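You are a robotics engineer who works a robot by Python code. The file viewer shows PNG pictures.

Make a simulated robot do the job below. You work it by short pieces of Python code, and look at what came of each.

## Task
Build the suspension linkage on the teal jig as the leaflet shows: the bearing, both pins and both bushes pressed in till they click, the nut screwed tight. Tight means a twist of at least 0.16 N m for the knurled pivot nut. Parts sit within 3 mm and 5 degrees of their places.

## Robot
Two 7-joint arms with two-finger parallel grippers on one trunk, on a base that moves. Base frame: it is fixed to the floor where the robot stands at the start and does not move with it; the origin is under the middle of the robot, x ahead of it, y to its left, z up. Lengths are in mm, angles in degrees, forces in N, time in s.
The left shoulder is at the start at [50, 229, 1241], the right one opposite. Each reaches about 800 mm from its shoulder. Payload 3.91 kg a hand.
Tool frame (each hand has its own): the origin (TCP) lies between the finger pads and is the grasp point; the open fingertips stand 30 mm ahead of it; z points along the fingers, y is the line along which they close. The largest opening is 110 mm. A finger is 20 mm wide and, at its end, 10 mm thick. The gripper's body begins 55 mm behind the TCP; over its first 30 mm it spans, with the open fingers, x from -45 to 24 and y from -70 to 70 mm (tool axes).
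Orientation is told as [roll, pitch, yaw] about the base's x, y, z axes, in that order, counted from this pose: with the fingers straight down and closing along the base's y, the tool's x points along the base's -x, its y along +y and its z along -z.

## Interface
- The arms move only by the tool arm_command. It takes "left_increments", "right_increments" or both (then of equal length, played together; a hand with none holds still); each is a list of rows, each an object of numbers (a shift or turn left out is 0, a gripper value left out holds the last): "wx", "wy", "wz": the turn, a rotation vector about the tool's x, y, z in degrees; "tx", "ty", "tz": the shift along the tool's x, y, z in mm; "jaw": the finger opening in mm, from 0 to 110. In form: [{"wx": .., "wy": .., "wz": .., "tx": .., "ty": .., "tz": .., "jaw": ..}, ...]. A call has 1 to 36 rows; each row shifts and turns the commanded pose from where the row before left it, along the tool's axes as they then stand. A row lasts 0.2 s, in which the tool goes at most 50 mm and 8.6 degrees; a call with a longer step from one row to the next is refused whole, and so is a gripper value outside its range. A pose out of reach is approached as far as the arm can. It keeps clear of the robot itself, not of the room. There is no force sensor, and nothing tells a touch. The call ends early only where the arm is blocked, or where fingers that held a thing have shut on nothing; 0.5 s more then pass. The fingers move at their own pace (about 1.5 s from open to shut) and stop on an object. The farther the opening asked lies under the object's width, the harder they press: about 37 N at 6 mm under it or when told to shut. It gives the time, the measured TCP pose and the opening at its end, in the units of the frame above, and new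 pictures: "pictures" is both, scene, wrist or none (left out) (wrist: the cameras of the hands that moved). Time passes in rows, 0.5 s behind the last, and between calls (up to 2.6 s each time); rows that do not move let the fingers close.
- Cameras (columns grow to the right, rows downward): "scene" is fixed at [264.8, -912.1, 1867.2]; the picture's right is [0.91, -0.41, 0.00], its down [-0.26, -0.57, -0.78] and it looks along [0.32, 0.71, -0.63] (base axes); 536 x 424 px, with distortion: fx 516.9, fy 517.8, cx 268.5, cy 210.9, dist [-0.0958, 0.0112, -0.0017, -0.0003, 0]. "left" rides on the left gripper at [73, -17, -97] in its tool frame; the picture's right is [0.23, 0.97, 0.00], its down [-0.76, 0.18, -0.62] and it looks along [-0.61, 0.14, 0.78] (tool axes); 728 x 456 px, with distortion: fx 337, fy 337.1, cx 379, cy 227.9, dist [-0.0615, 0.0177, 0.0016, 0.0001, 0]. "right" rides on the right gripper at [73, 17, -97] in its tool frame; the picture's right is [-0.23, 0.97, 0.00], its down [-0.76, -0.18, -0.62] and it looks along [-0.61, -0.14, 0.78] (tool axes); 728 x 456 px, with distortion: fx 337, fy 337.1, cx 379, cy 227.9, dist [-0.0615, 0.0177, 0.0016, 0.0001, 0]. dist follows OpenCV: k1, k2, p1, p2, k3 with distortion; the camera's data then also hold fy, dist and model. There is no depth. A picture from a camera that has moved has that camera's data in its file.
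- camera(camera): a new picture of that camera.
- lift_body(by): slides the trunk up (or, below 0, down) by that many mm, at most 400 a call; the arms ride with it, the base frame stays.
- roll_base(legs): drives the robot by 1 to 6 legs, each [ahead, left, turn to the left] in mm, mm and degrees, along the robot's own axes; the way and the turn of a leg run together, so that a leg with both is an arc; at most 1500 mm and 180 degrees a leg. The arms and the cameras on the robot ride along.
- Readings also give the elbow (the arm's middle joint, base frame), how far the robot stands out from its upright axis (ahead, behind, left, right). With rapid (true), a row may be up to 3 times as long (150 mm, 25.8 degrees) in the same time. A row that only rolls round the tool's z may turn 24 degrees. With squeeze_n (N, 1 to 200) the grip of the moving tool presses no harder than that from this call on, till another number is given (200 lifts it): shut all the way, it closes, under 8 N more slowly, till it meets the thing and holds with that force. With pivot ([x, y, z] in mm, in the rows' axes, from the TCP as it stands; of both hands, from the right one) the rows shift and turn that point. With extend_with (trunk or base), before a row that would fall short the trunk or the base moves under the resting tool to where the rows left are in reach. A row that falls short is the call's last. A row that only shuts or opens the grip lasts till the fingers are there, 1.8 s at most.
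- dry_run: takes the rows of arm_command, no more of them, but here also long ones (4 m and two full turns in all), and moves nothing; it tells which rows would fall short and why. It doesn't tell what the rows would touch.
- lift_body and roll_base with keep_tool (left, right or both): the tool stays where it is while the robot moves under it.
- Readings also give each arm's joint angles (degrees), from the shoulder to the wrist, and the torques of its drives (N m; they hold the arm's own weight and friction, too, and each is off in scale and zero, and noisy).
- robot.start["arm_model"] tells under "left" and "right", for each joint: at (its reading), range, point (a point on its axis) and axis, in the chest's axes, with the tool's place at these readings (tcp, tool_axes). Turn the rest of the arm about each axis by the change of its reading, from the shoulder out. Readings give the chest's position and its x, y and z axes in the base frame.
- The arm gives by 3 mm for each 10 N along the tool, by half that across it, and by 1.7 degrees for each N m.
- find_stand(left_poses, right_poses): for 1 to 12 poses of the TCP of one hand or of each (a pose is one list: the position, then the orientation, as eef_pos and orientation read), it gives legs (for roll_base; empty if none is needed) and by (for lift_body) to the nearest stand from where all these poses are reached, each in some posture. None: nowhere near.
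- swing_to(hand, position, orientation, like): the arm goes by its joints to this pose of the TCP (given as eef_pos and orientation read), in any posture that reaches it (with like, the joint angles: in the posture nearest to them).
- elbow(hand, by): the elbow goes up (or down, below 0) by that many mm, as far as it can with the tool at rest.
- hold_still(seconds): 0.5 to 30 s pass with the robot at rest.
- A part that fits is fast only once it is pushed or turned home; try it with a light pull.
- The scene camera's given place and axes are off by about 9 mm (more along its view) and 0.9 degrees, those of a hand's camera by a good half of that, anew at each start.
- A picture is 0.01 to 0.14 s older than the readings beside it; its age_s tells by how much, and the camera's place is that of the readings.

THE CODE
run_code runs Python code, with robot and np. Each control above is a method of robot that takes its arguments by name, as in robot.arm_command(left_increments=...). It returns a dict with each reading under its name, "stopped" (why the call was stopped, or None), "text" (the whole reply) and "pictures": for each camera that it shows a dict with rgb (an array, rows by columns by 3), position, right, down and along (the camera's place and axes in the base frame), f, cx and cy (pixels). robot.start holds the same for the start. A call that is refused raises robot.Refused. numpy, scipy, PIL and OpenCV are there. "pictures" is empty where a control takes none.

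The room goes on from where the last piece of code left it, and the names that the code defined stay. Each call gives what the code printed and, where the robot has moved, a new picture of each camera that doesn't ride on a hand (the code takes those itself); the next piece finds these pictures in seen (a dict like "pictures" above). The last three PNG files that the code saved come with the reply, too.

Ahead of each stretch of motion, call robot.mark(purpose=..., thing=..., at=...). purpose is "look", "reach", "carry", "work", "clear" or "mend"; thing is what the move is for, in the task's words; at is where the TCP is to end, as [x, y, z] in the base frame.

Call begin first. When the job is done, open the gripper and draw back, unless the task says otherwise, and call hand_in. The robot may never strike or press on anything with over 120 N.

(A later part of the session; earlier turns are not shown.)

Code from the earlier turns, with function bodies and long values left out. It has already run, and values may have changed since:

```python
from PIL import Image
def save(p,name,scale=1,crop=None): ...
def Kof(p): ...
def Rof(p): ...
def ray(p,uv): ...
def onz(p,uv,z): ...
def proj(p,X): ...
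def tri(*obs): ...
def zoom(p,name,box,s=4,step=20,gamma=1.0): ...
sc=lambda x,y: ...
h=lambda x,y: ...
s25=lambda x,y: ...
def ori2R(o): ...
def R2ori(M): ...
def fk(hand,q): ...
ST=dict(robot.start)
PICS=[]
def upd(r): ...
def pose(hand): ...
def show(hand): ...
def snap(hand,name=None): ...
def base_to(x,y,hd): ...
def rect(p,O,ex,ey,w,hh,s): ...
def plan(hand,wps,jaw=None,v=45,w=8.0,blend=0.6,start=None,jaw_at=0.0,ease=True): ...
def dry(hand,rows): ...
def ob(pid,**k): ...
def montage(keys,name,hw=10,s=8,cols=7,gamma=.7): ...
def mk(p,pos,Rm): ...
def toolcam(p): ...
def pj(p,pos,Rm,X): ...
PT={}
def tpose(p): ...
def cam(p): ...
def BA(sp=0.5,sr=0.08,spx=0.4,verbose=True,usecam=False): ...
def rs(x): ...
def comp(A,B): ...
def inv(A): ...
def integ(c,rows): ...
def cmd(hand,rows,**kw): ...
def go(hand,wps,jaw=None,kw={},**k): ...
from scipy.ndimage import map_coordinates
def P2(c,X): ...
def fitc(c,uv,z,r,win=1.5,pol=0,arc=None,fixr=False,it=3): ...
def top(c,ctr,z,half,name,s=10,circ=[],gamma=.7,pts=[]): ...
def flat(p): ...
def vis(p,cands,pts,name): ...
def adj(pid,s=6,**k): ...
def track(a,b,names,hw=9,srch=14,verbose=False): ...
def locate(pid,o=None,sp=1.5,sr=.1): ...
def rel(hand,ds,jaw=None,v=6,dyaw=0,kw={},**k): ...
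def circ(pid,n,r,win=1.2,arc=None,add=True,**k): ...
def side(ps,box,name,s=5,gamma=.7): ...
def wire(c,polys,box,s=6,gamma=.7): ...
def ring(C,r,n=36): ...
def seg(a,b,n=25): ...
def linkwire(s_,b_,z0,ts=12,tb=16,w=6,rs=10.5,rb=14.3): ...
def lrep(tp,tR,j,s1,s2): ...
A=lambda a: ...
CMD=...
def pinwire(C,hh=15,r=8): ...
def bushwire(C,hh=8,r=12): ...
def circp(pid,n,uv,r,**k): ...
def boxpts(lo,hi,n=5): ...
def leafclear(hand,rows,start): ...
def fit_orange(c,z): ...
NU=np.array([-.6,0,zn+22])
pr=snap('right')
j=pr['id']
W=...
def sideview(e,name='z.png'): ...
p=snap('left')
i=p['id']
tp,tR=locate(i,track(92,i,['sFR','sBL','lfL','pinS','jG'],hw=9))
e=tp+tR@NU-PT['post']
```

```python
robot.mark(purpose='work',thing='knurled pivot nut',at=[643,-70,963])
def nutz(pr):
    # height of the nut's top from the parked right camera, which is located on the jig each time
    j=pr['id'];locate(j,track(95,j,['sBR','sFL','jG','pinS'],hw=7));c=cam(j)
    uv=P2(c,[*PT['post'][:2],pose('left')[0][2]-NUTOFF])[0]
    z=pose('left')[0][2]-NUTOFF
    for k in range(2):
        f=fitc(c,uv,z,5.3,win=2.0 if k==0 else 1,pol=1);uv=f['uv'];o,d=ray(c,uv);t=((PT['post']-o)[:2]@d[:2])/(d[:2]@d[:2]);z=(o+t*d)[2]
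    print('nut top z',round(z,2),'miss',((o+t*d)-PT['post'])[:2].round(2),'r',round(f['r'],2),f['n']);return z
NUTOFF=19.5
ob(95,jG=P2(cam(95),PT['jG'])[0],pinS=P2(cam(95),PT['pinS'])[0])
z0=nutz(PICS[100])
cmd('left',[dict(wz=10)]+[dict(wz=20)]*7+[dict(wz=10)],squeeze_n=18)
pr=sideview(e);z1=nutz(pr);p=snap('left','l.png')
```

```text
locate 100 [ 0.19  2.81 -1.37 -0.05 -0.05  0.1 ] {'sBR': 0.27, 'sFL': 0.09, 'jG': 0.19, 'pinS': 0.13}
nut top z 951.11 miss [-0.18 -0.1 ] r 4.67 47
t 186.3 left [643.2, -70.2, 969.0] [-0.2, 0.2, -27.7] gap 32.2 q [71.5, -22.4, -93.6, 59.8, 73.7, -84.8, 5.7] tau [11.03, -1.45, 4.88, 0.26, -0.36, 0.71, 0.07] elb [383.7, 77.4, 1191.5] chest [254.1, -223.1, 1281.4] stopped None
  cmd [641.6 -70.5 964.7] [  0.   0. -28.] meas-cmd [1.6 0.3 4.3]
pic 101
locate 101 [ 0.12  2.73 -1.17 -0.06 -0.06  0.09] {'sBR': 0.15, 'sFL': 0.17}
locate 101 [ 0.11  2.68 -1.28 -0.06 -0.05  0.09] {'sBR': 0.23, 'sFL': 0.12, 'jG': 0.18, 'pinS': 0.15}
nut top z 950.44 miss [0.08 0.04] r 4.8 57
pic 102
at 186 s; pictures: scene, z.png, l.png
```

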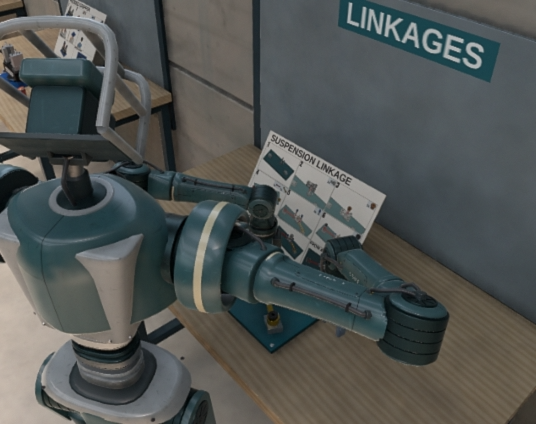

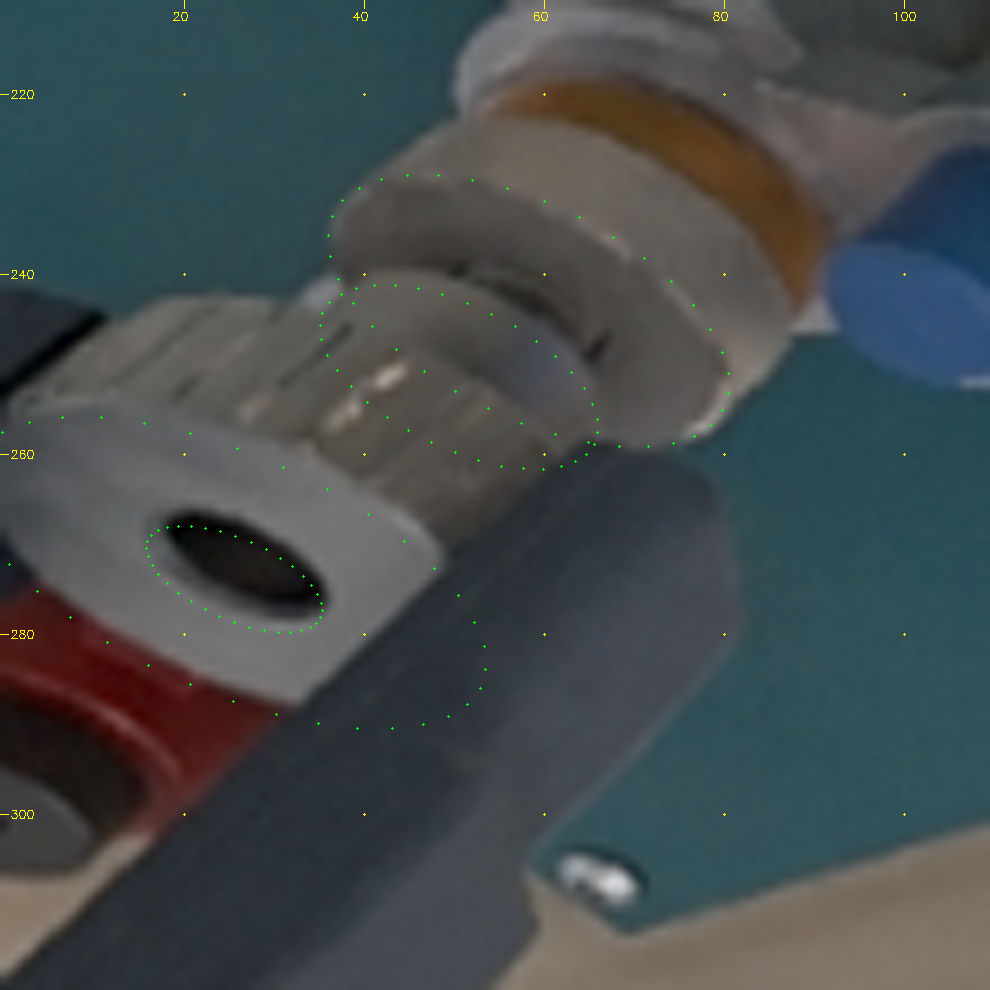

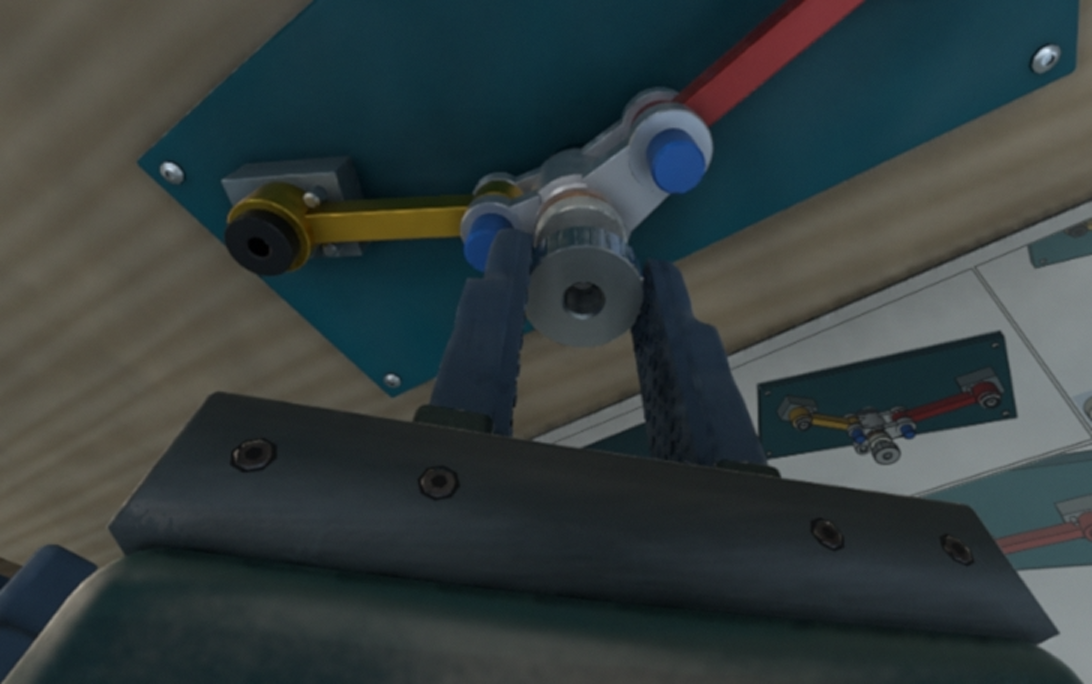

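```python
cmd('left',[dict(wz=12)]+[dict(wz=24)]*6+[dict(wz=12)])
pr=sideview(e);z2=nutz(pr);p=snap('left','l.png')
def inhand(p,z):
    zz=p['tp'][2]-z;f=fitc(flat(p),[0,0,0],-zz,5.8,win=1.8);print('nut in hand',f['C'].round(2),round(f['r'],2),f['n']);return f['C']
inhand(PICS[99],z0);inhand(PICS[102],z1);inhand(p,z2)
```

```text
t 188.2 left [643.7, -70.4, 968.0] [0.0, -0.1, 164.0] gap 32.2 q [77.1, -23.2, -100.6, 59.7, 82.4, -79.5, -161.5] tau [10.89, -0.88, 5.44, -0.34, -0.12, -0.06, 0.06] elb [391.8, 80.7, 1216.5] chest [254.1, -222.0, 1281.4] stopped None
  cmd [641.6 -70.5 964.7] [  0.   0. 164.] meas-cmd [2.1 0.1 3.3]
pic 103
locate 103 [ 0.27  2.54 -0.96 -0.05 -0.06  0.1 ] {'sBR': 0.15, 'sFL': 0.17}
locate 103 [ 0.15  2.74 -1.6  -0.02 -0.02  0.1 ] {'sBR': 0.22, 'sFL': 0.09, 'jG': 0.15, 'pinS': 0.08}
nut top z 949.65 miss [0.19 0.1 ] r 4.75 57
pic 104
nut in hand [  0.71   0.07 -19.69] 5.91 91
nut in hand [  1.64   0.13 -18.56] 6.06 55
nut in hand [  1.7    0.12 -18.35] 5.92 81
at 188 s; pictures: scene, z.png, l.png
```

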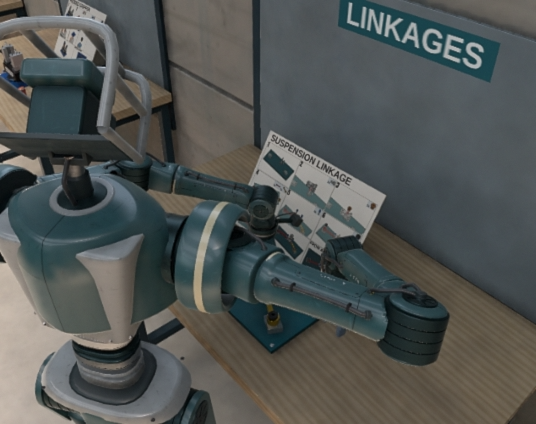

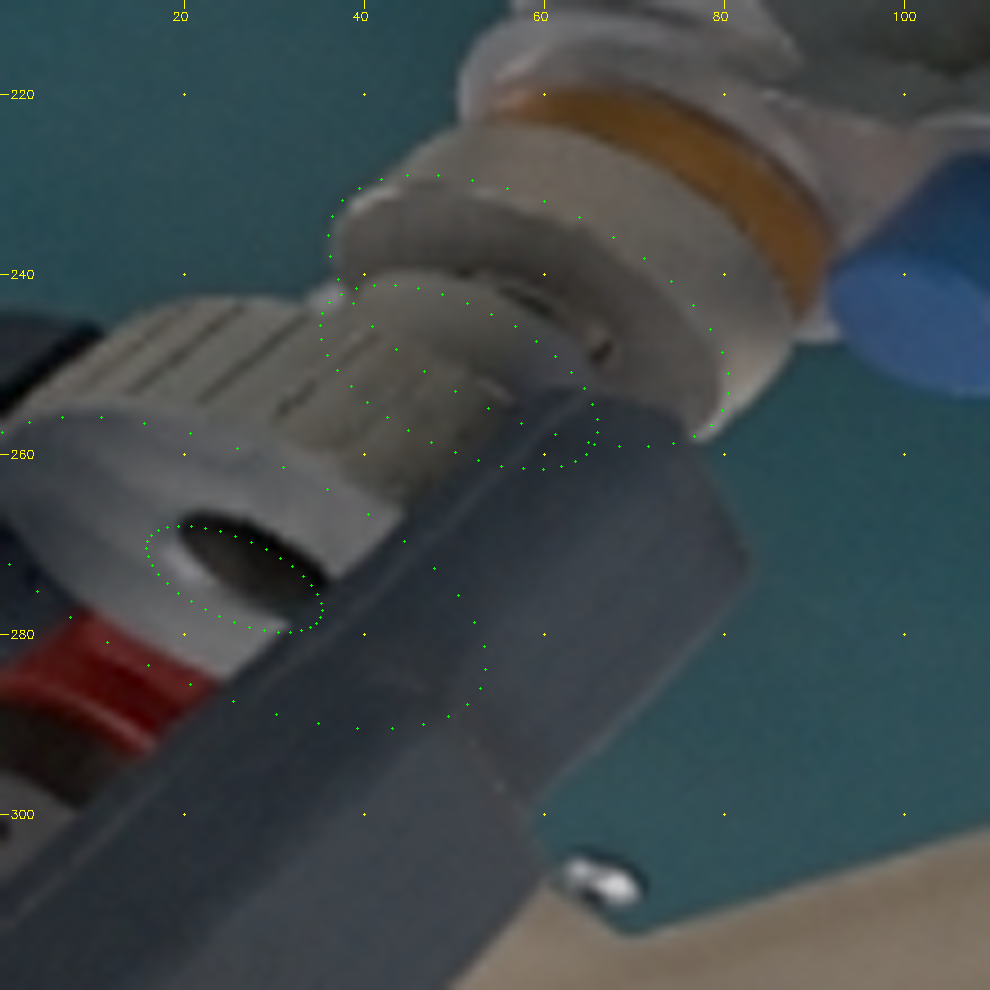

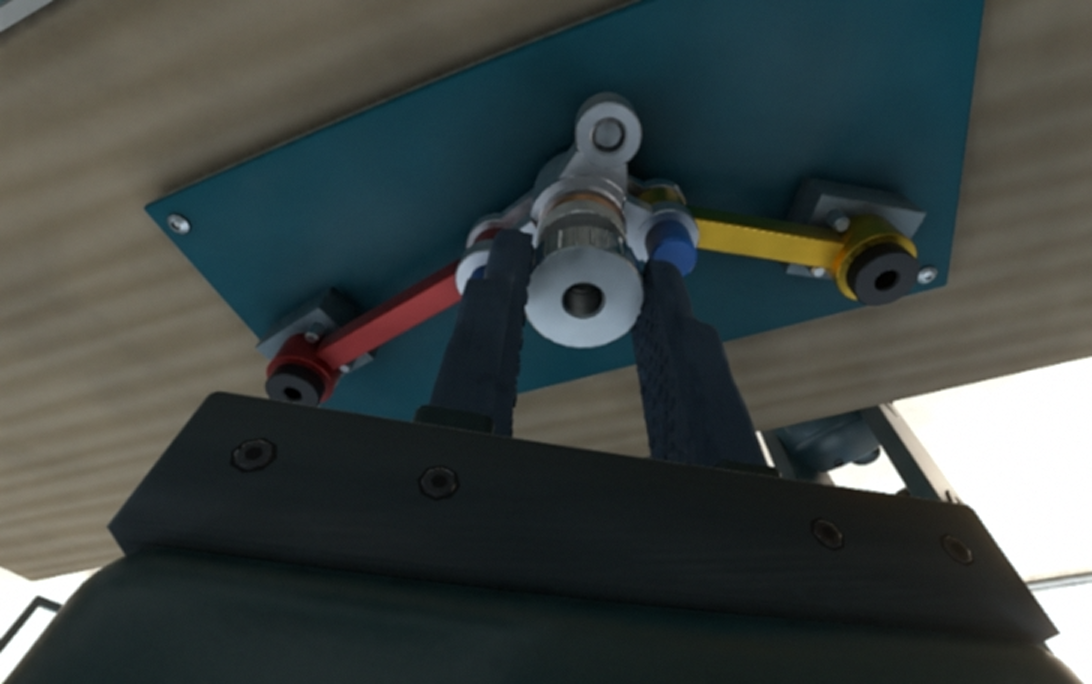

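```python
STROKE=[dict(wz=20)]+[dict(wz=24)]*12+[dict(wz=20)]
BACK=[dict(wz=-r['wz']) for r in STROKE]
cmd('left',[dict(jaw=43)]+BACK)
NUTOFF=pose('left')[0][2]-z2
pr=sideview(e);z3=nutz(pr);p=snap('left','l.png');C=inhand(p,z3)
```

```text
t 191.9 left [643.1, -71.8, 965.3] [0.3, 0.0, 132.2] gap 42.9 q [62.2, -22.7, -82.1, 60.0, 58.7, -92.6, 162.1] tau [11.95, -4.26, 5.48, 2.11, -0.04, 0.05, 0.05] elb [373.9, 67.2, 1152.5] chest [254.2, -221.9, 1281.2] stopped None
  cmd [641.6 -70.5 964.7] [  0.   0. 132.] meas-cmd [ 1.5 -1.3  0.6]
pic 105
locate 105 [ 0.72  1.63  0.62  0.02 -0.01 -0.  ] {'sBR': 0.04}
locate 105 [ 0.27  2.77 -1.75 -0.01 -0.05  0.1 ] {'sBR': 0.32, 'jG': 0.16, 'pinS': 0.11}
nut top z 949.59 miss [0.06 0.03] r 4.84 59
pic 106
nut in hand [  0.19  -0.62 -15.71] 5.85 91
at 192 s; pictures: scene, z.png, l.png
```

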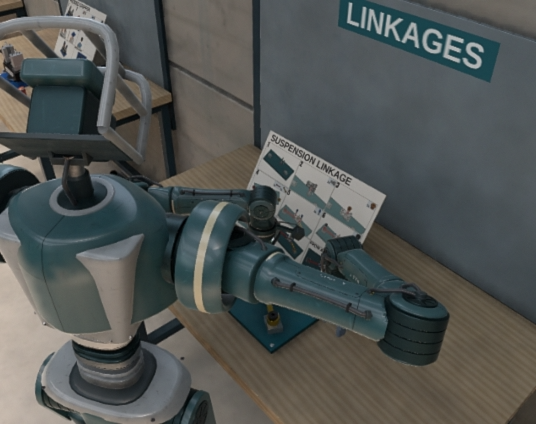

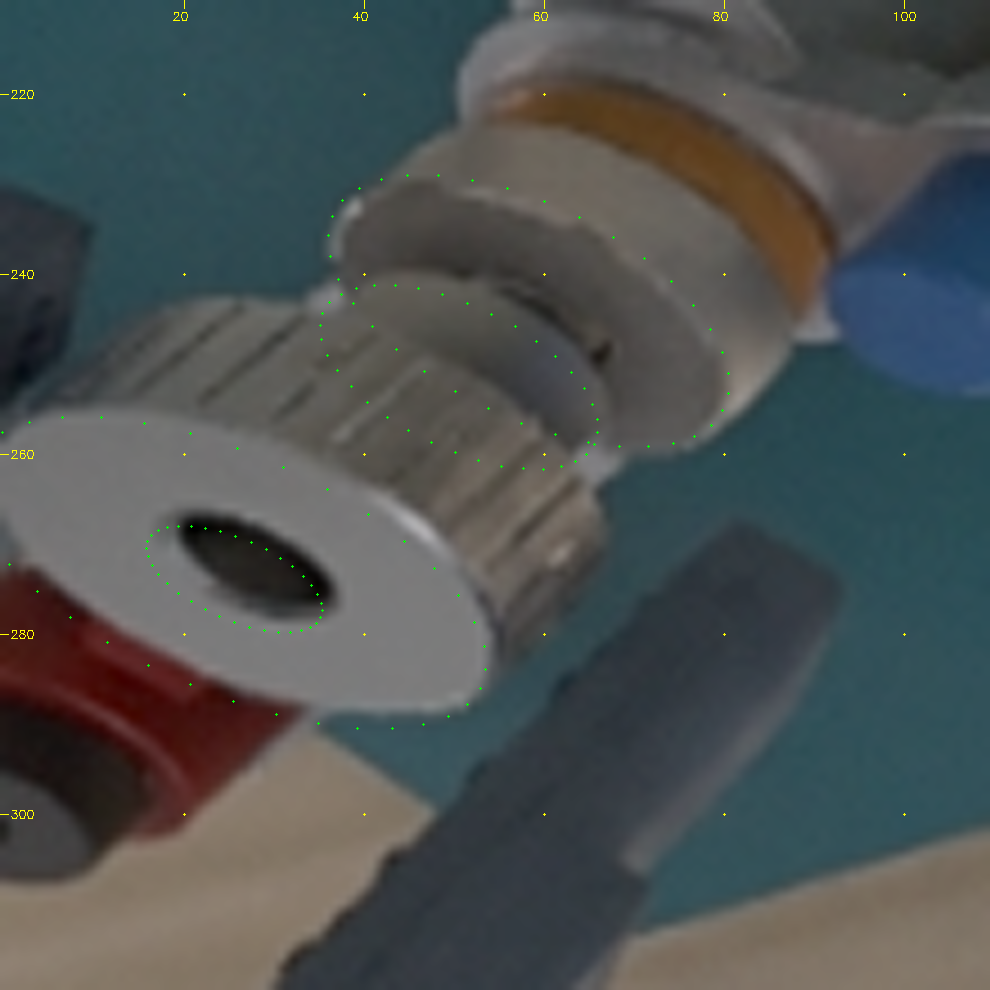

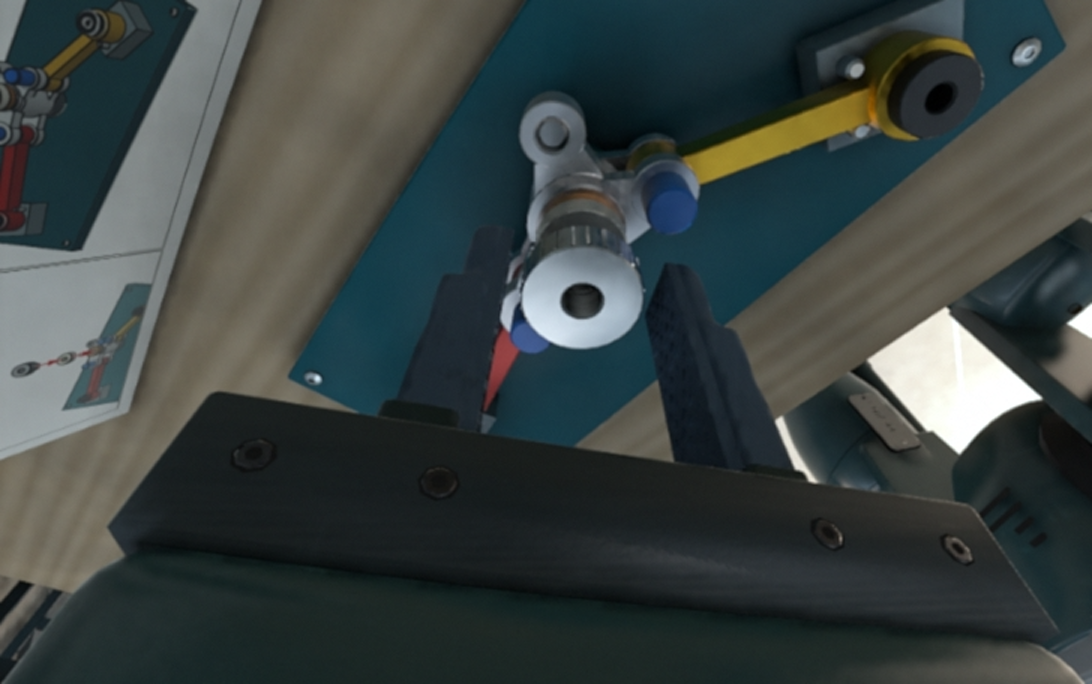

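```python
cmd('left',[dict(jaw=0),dict(tz=1.0)]+STROKE)
NUTOFF=pose('left')[0][2]-(z3-1.4);z4=nutz(snap('right'))
if 0.8<z3-z4<2.2 and abs(ST['left_joint torques'][6])<.2 and not ST['stopped']:
    cmd('left',[dict(jaw=43)]+BACK+[dict(jaw=0),dict(tz=1.0)]+STROKE)
    NUTOFF=pose('left')[0][2]-(z4-1.4)
pr=sideview(e);z5=nutz(pr);p=snap('left','l.png');C=inhand(p,z5)
```

```text
t 196.6 left [643.1, -70.9, 964.8] [0.2, 0.1, 164.1] gap 31.9 q [77.0, -23.0, -101.2, 59.9, 82.6, -78.8, -161.2] tau [13.0, -0.94, 6.94, 0.0, -0.18, -0.05, 0.13] elb [388.4, 78.4, 1213.0] chest [254.4, -221.9, 1281.9] stopped None
  cmd [641.6 -70.5 963.7] [  0.   0. 164.] meas-cmd [ 1.5 -0.4  1.1]
pic 107
locate 107 [ 0.19  2.82 -1.63 -0.03 -0.05  0.12] {'sBR': 0.27, 'sFL': 0.08, 'jG': 0.15, 'pinS': 0.02}
nut top z 948.25 miss [-0.01 -0.  ] r 4.86 68
t 204.9 left [641.7, -70.3, 966.0] [0.1, -0.2, 164.3] gap 31.9 q [76.5, -22.9, -100.4, 60.0, 81.8, -79.6, -161.3] tau [11.01, -1.17, 5.38, -0.35, -0.2, 0.05, 0.09] elb [387.3, 79.4, 1212.5] chest [254.1, -221.9, 1281.3] stopped None
  cmd [641.6 -70.5 962.7] [  0.   0. 164.] meas-cmd [0.1 0.2 3.3]
pic 108
locate 108 [ 0.25  2.63 -1.08 -0.06 -0.06  0.07] {'sBR': 0.14, 'sFL': 0.16}
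locate 108 [ 0.06  2.67 -1.56 -0.02 -0.05  0.08] {'sBR': 0.3, 'sFL': 0.07, 'jG': 0.2, 'pinS': 0.06}
nut top z 946.99 miss [-0.09 -0.05] r 4.88 74
pic 109
nut in hand [  0.55   0.27 -19.01] 6.01 68
at 205 s; pictures: scene, z.png, l.png
```

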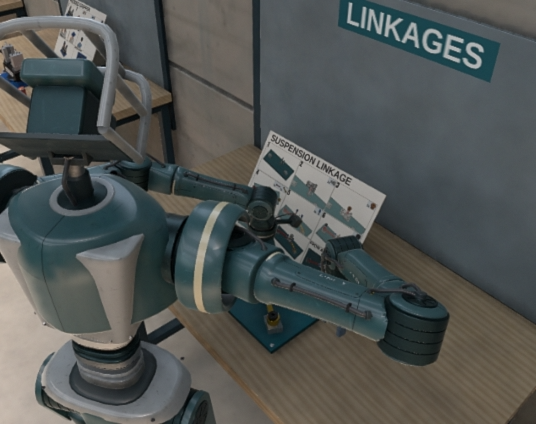

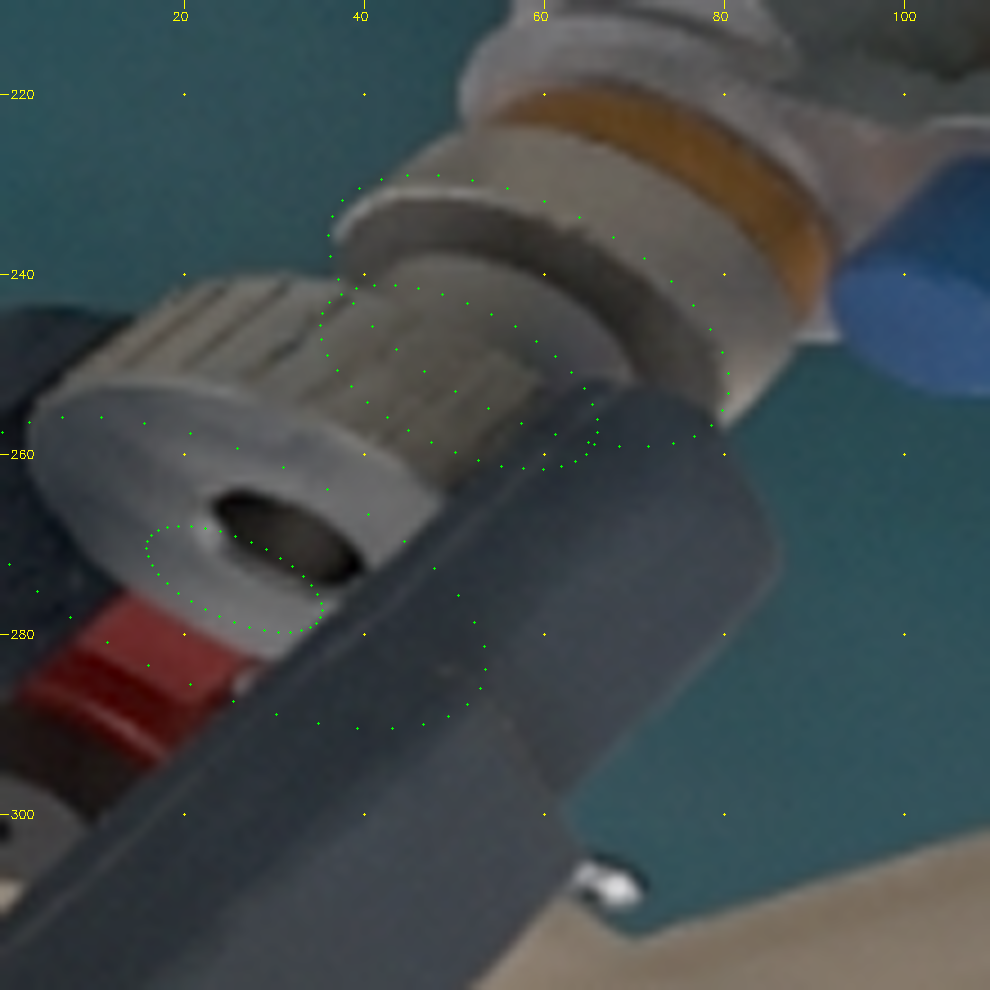

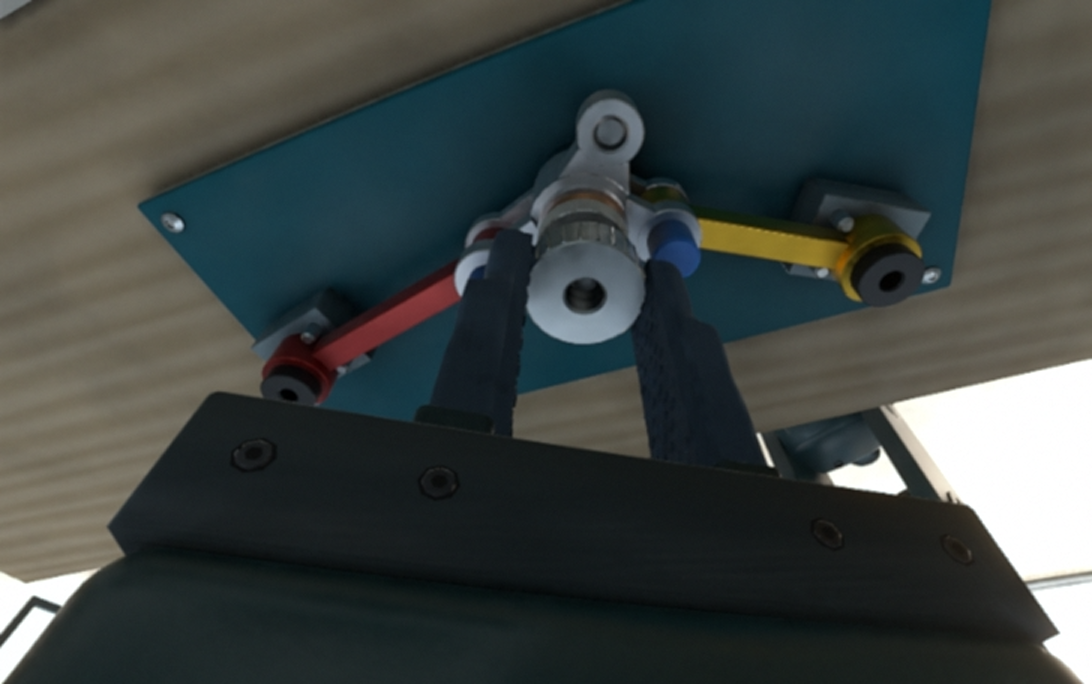

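```python
cmd('left',[dict(jaw=43)]+BACK+[dict(jaw=0),dict(tz=1.3)]+STROKE)
NUTOFF=pose('left')[0][2]-(z5-1.4)
pr=snap('right');z6=nutz(pr);p=snap('left');C=inhand(p,z6)
def gapview(pr,zt):
    c=cam(pr['id']);X=PT['post'][:2];a=np.radians(np.arange(-110,-10,3.));im=c['rgb'].astype(float).mean(2);out=[]
    for r,zs in ((10,np.arange(920,929,.1)),(14.9,np.arange(918,926,.1))):
        pr_=[map_coordinates(im,P2(c,np.stack([X[0]+r*np.cos(a),X[1]+r*np.sin(a),0*a+z],1)).T[::-1],order=3).mean() for z in zs];g=np.gradient(pr_)
        out.append((r,round(zs[g.argmax()],1),round(zs[g.argmin()],1)))
    print('edges',out)
    Image.fromarray(wire(c,[ring([*X,zt-22],10),ring([*X,zt],16.7),ring([*X,922],14.9)],(0,210,110,300),10)).save('z.png')
gapview(pr,z6)
```

```text
t 212.8 left [642.8, -71.0, 963.4] [0.0, -0.1, 164.2] gap 31.9 q [77.1, -23.2, -101.7, 59.8, 82.8, -78.5, -161.3] tau [11.58, -0.84, 6.22, 0.16, 0.07, -0.23, 0.06] elb [389.1, 78.2, 1215.6] chest [254.2, -221.9, 1281.6] stopped None
  cmd [641.6 -70.5 961.4] [  0.   0. 164.] meas-cmd [ 1.2 -0.5  2. ]
pic 110
locate 110 [-0.01  2.73 -1.48 -0.02 -0.05  0.17] {'sBR': 0.34, 'sFL': 0.07, 'jG': 0.16, 'pinS': 0.07}
nut top z 945.52 miss [0.1  0.05] r 4.99 70
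pic 111
nut in hand [  0.84   0.21 -17.88] 6.07 72
edges [(10, np.float64(923.8), np.float64(920.0)), (14.9, np.float64(920.6), np.float64(923.3))]
at 213 s; pictures: scene, z.png
```

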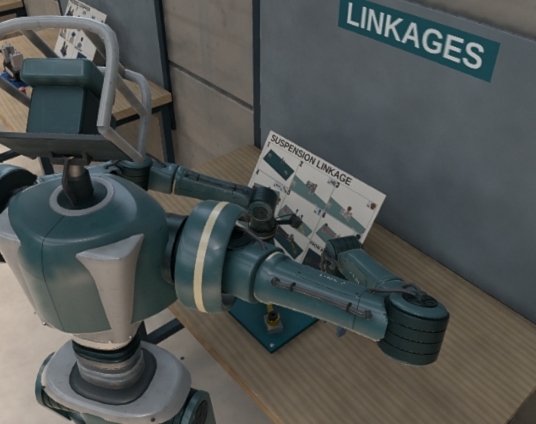

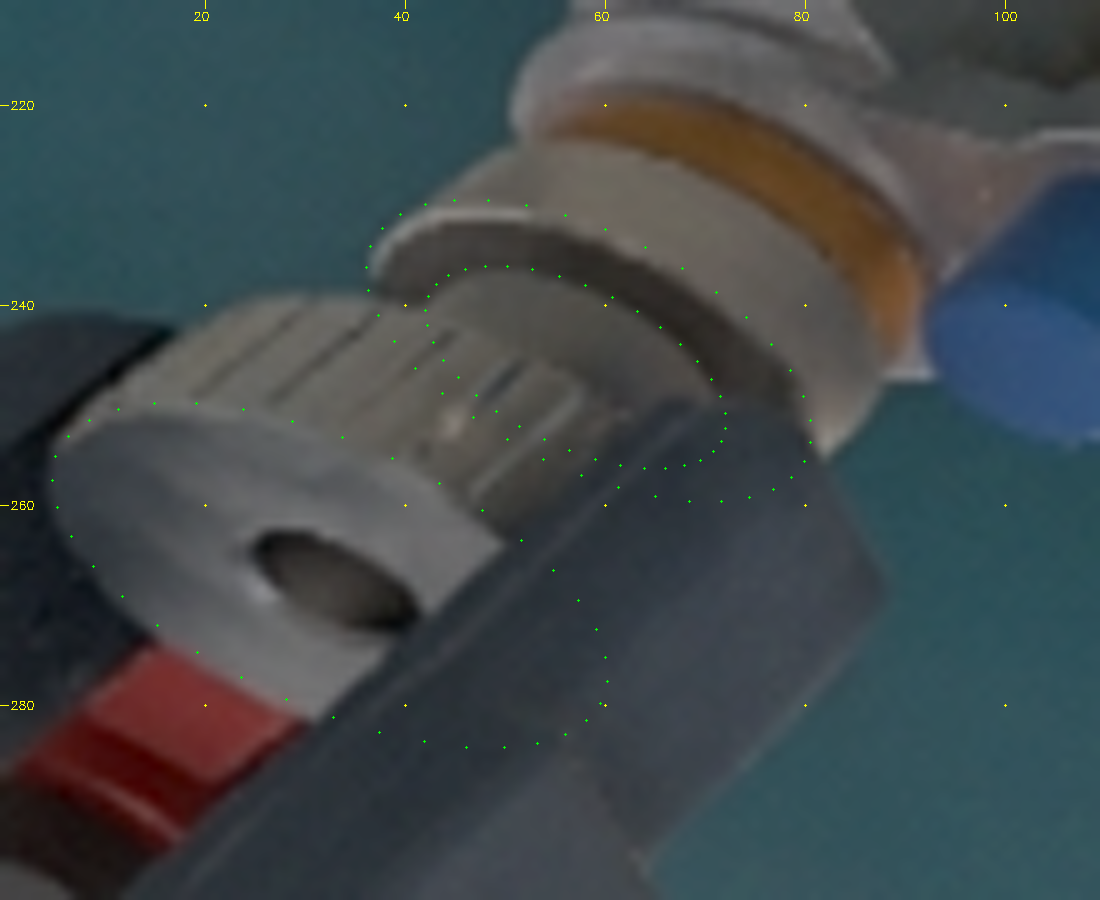

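```python
cmd('left',[dict(jaw=43)]+BACK+[dict(jaw=0),dict(tz=1.0)]+[dict(wz=20)]*4)
turned=80
while abs(ST['left_joint torques'][6]-.08)<.14 and turned<320 and not ST['stopped']:
    cmd('left',[dict(wz=15.5)]*4);turned+=62
print('turned',turned)
NUTOFF=pose('left')[0][2]-(z6-turned/240)
pr=snap('right');z7=nutz(pr);p=snap('left','l.png');gapview(pr,z7)
```

```text
t 218.7 left [643.5, -68.9, 962.4] [0.0, 0.2, 52.0] gap 31.9 q [68.8, -22.4, -91.1, 59.4, 69.7, -86.2, 84.4] tau [11.46, -2.64, 5.83, 1.51, 0.03, -0.25, 0.09] elb [382.6, 76.2, 1178.3] chest [254.3, -221.9, 1281.2] stopped None
  cmd [641.6 -70.5 960.4] [ 0.  0. 52.] meas-cmd [1.9 1.6 2. ]
t 219.8 left [644.8, -69.1, 962.7] [0.0, -0.2, -9.6] gap 32.1 q [71.6, -22.5, -94.8, 59.6, 74.0, -83.5, 23.9] tau [11.72, -1.17, 5.11, 1.11, 0.18, -0.49, -0.15] elb [383.5, 78.6, 1191.6] chest [254.4, -222.0, 1281.2] stopped None
  cmd [641.6 -70.5 960.4] [  0.   0. -10.] meas-cmd [3.2 1.4 2.3]
turned 142
pic 112
locate 112 [-1.11  1.62 -1.54 -0.04 -0.05  0.13] {'sBR': 0.28, 'sFL': 0.08, 'jG': 0.21, 'pinS': 0.05}
nut top z 945.04 miss [0.51 0.28] r 4.63 70
pic 113
edges [(10, np.float64(923.2), np.float64(920.0)), (14.9, np.float64(925.9), np.float64(923.2))]
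at 220 s; pictures: scene, l.png, z.png
```

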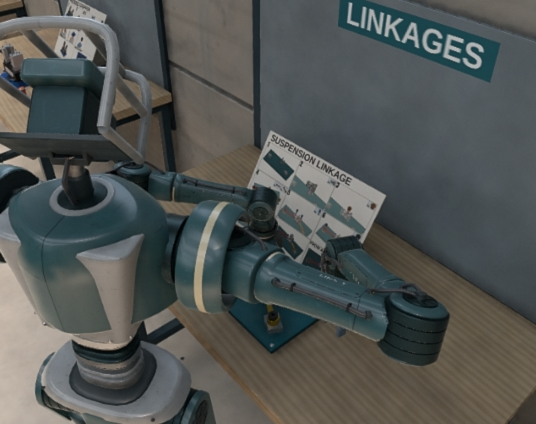

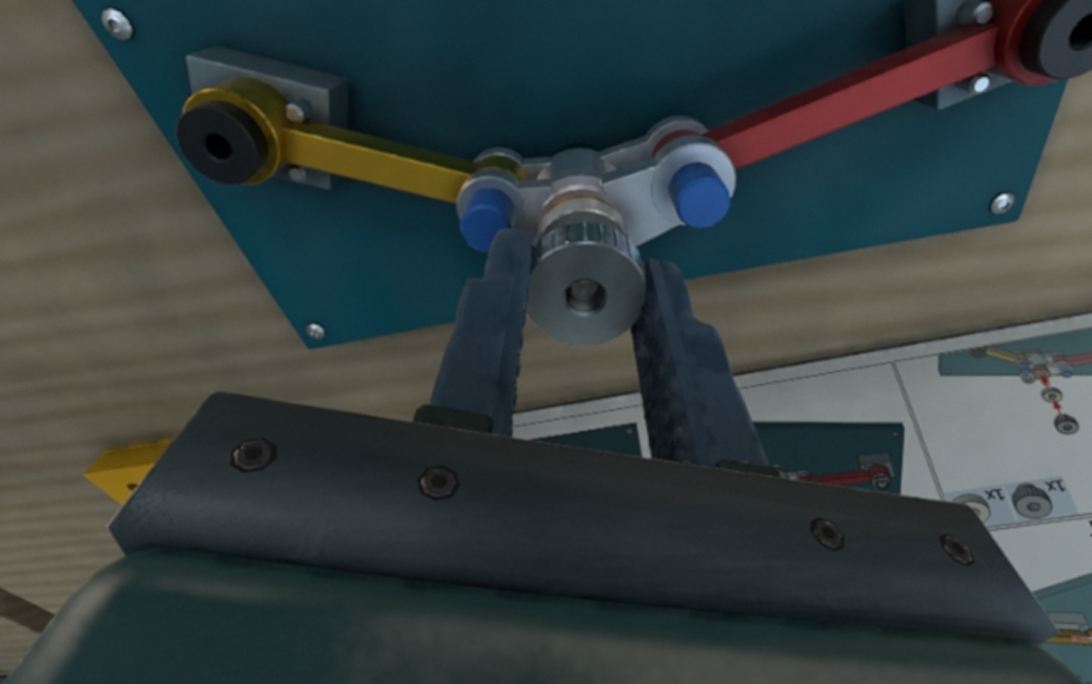

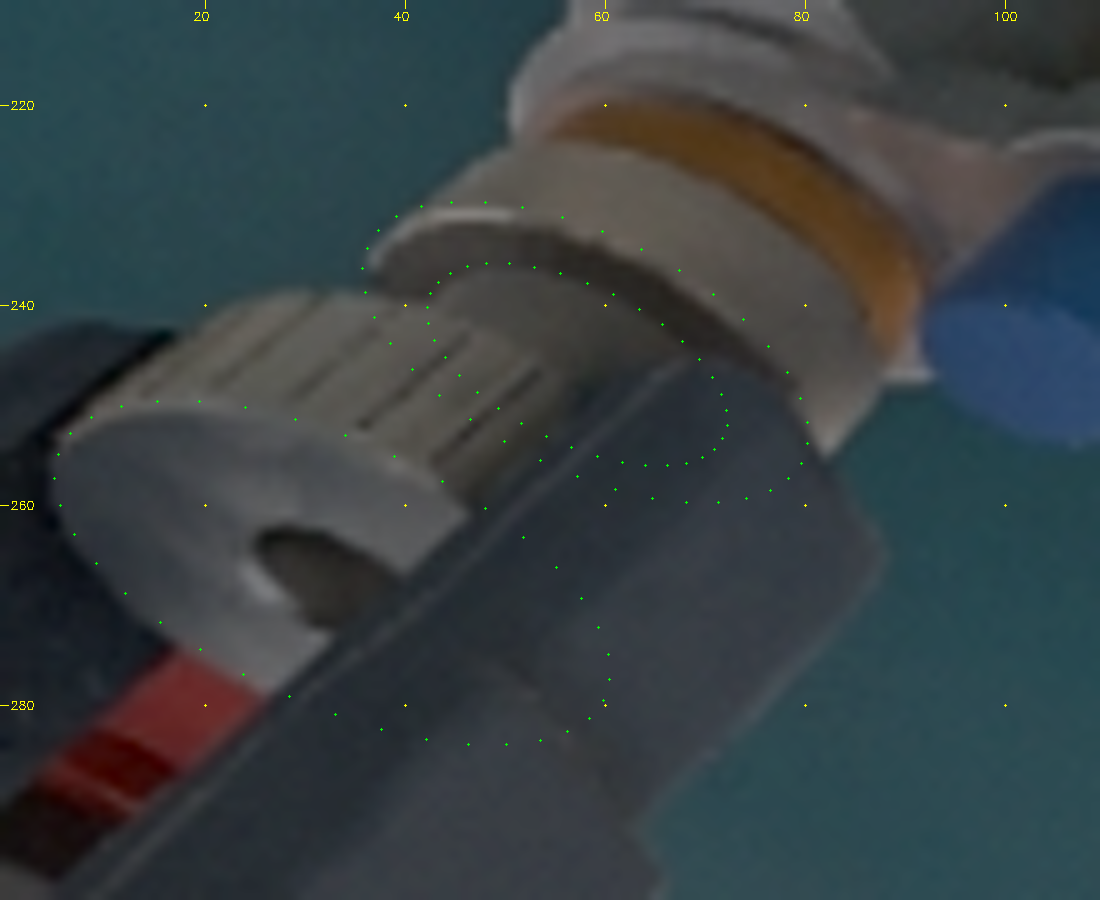

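```python
pa=snap('right')
cmd('left',[dict(wz=4)]*2)
pb=snap('right')
side([pa,pb],(0,220,80,290),'z.png',9,gamma=.6)
```

```text
pic 114
t 220.6 left [644.6, -69.1, 962.6] [0.0, -0.3, -17.3] gap 31.9 q [71.7, -22.3, -95.0, 60.0, 74.2, -83.2, 16.3] tau [11.9, -1.21, 5.1, 1.42, 0.19, -0.47, -0.22] elb [383.6, 76.8, 1192.8] chest [254.5, -222.0, 1281.3] stopped None
  cmd [641.6 -70.5 960.4] [  0.   0. -18.] meas-cmd [3.  1.4 2.2]
pic 115
at 221 s; pictures: scene, z.png
```

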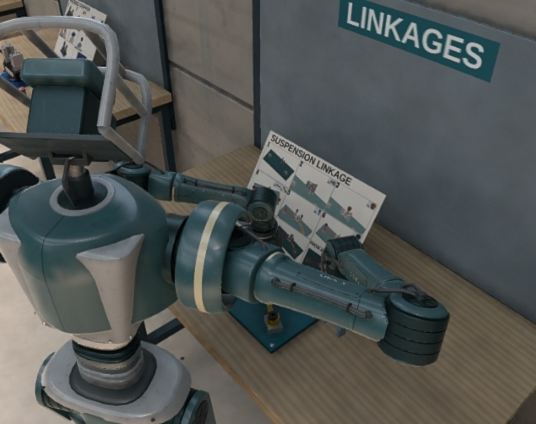

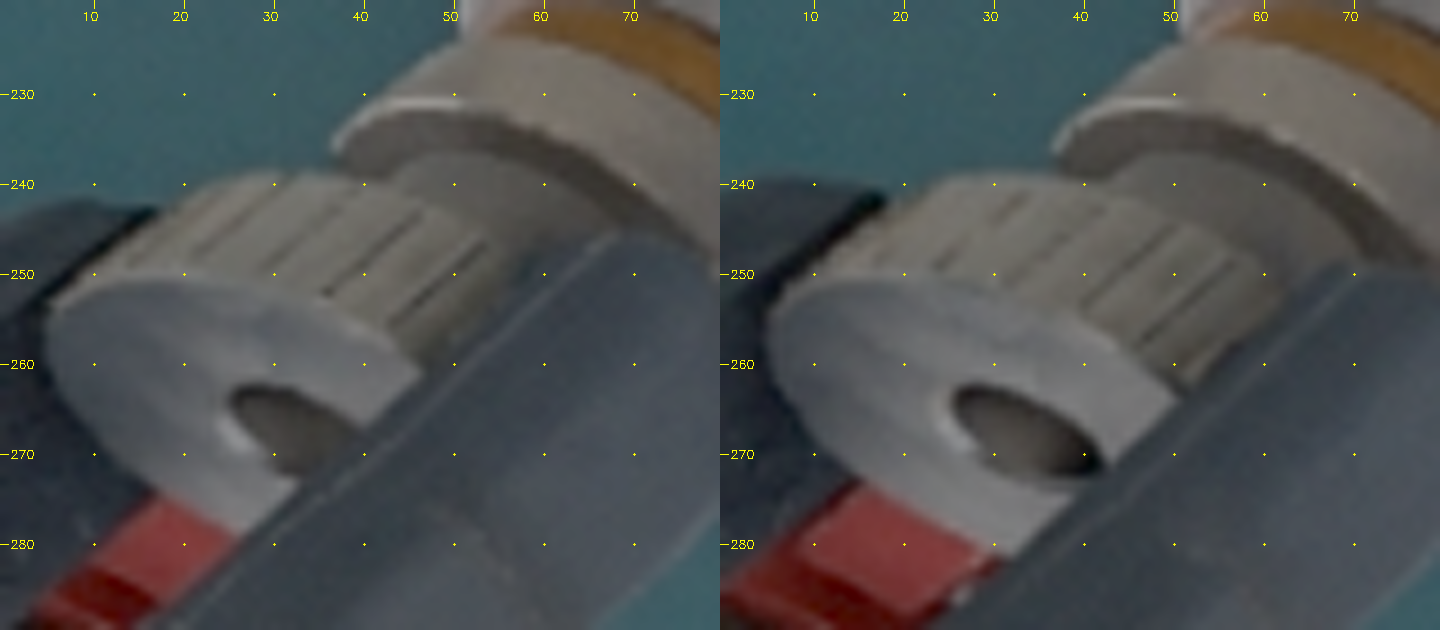

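```python
p0,Q0=CMD['left']
print(p0)
rows=[dict(jaw=48)]+plan('left',[(p0+np.array([0,0,50]),None,22),([500,130,1060],None)],start=CMD['left'])
print(len(rows))
for r in rows: print({k:round(float(v),1) for k,v in r.items()})
print(dry('left',rows))
try:
    print(leafclear('left',rows,CMD['left']))
except Exception as e: print(e)
pl=snap('left','l.png'); pr=snap('right','r.png')
```

```text
[641.58321042 -70.48102764 960.41162696]
10
{'jaw': 48.0}
{'tx': 0.0, 'ty': -0.0, 'tz': -10.8, 'wx': -0.0, 'wy': 0.0, 'wz': 0.0}
{'tx': 1.5, 'ty': 1.1, 'tz': -21.0, 'wx': 0.0, 'wy': 0.0, 'wz': 0.0}
{'tx': 13.0, 'ty': 9.7, 'tz': -16.7, 'wx': 0.0, 'wy': 0.0, 'wz': 0.0}
{'tx': 26.5, 'ty': 19.8, 'tz': -11.8, 'wx': 0.0, 'wy': 0.0, 'wz': 0.0}
{'tx': 34.5, 'ty': 25.8, 'tz': -8.8, 'wx': 0.0, 'wy': 0.0, 'wz': 0.0}
{'tx': 34.6, 'ty': 25.9, 'tz': -8.7, 'wx': 0.0, 'wy': 0.0, 'wz': 0.0}
{'tx': 34.6, 'ty': 25.9, 'tz': -8.7, 'wx': 0.0, 'wy': 0.0, 'wz': 0.0}
{'tx': 34.6, 'ty': 25.9, 'tz': -8.7, 'wx': 0.0, 'wy': 0.0, 'wz': 0.0}
{'tx': 17.3, 'ty': 12.9, 'tz': -4.4, 'wx': 0.0, 'wy': 0.0, 'wz': 0.0}
10 rows: every row is in reach
every row is in reach
leaflet clearance [122. 128. 139. 151. 166. 182. 198. 214. 230. 238.]
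122.39882764505894
pic 116
pic 117
at 221 s; pictures: scene, l.png, r.png
```

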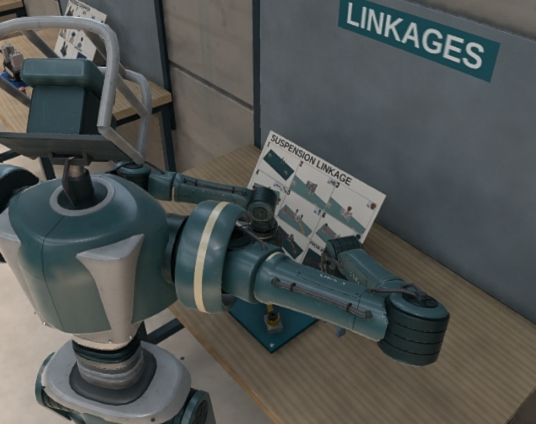

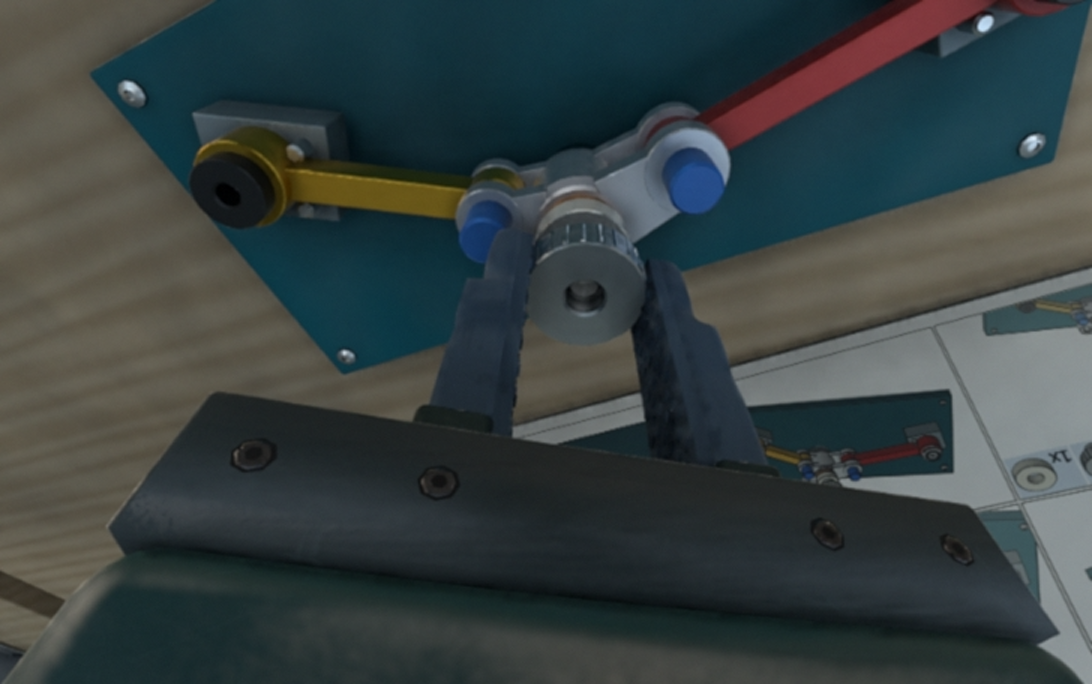

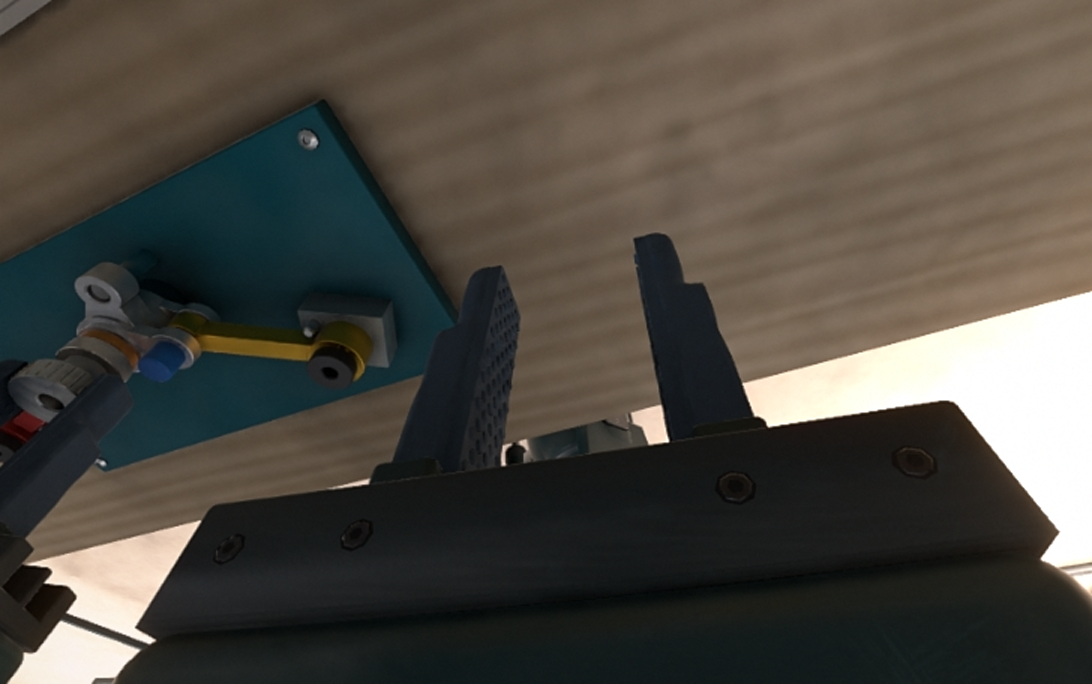

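```python
robot.mark(purpose='work',thing='knurled pivot nut',at=[644,-69,962])
r=cmd('left',[dict(wz=2.5),dict(wz=2.5)])
pl2=snap('left','l.png')
side([pl,pl2],(330,110,460,250),'s.png',4)
```

```text
t 221.3 left [644.5, -69.1, 962.6] [0.0, -0.3, -22.3] gap 32.0 q [71.8, -22.3, -95.1, 59.9, 74.5, -83.1, 11.5] tau [11.72, -0.48, 5.65, 0.79, -0.26, -0.53, -0.3] elb [383.6, 76.8, 1192.8] chest [254.4, -222.2, 1281.2] stopped None
  cmd [641.6 -70.5 960.4] [  0.   0. -23.] meas-cmd [2.9 1.4 2.2]
pic 118
at 221 s; pictures: scene, l.png, s.png
```

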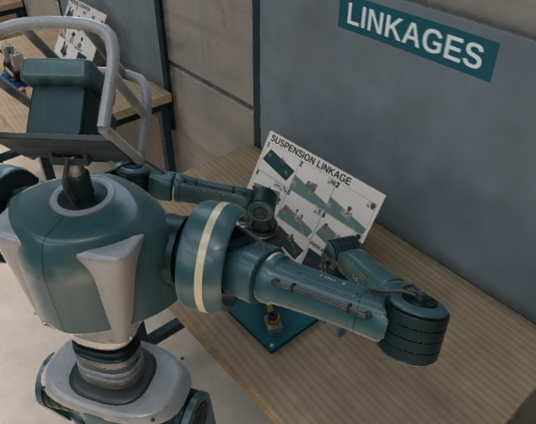

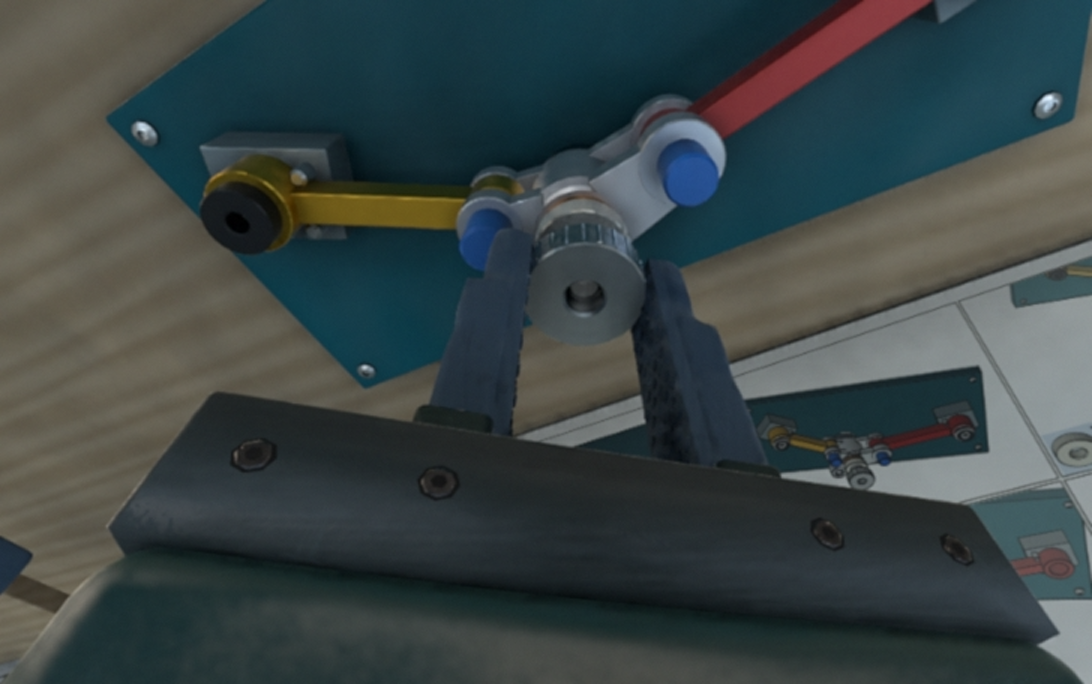

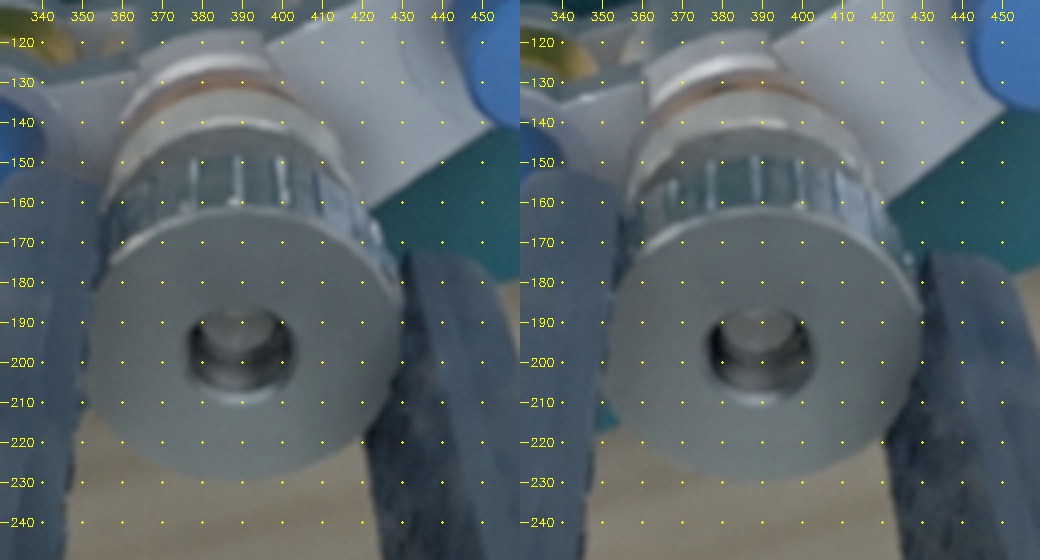

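```python
robot.mark(purpose='clear',thing='knurled pivot nut',at=[540,80,1060])
p0,Q0=CMD['left']
rows=[dict(jaw=48)]+plan('left',[(p0+np.array([0,0,55]),None,22),([540,80,1060],None)],start=CMD['left'])
print(dry('left',rows))
r=cmd('left',rows)
pl3=snap('left','l.png'); pr3=snap('right','r.png')
```

```text
9 rows: every row is in reach
every row is in reach
t 223.8 left [542.4, 81.6, 1063.7] [-0.1, -0.4, -22.9] gap 48.1 q [82.8, 10.9, -86.3, 93.2, 83.1, -92.4, 8.9] tau [14.07, 0.53, 6.96, 0.05, 0.02, -0.11, 0.15] elb [276.4, 222.7, 1240.7] chest [255.3, -221.8, 1279.4] stopped None
  cmd [ 540.   80. 1060.] [  0.   0. -23.] meas-cmd [2.4 1.6 3.7]
pic 119
pic 120
at 224 s; pictures: scene, l.png, r.png
```

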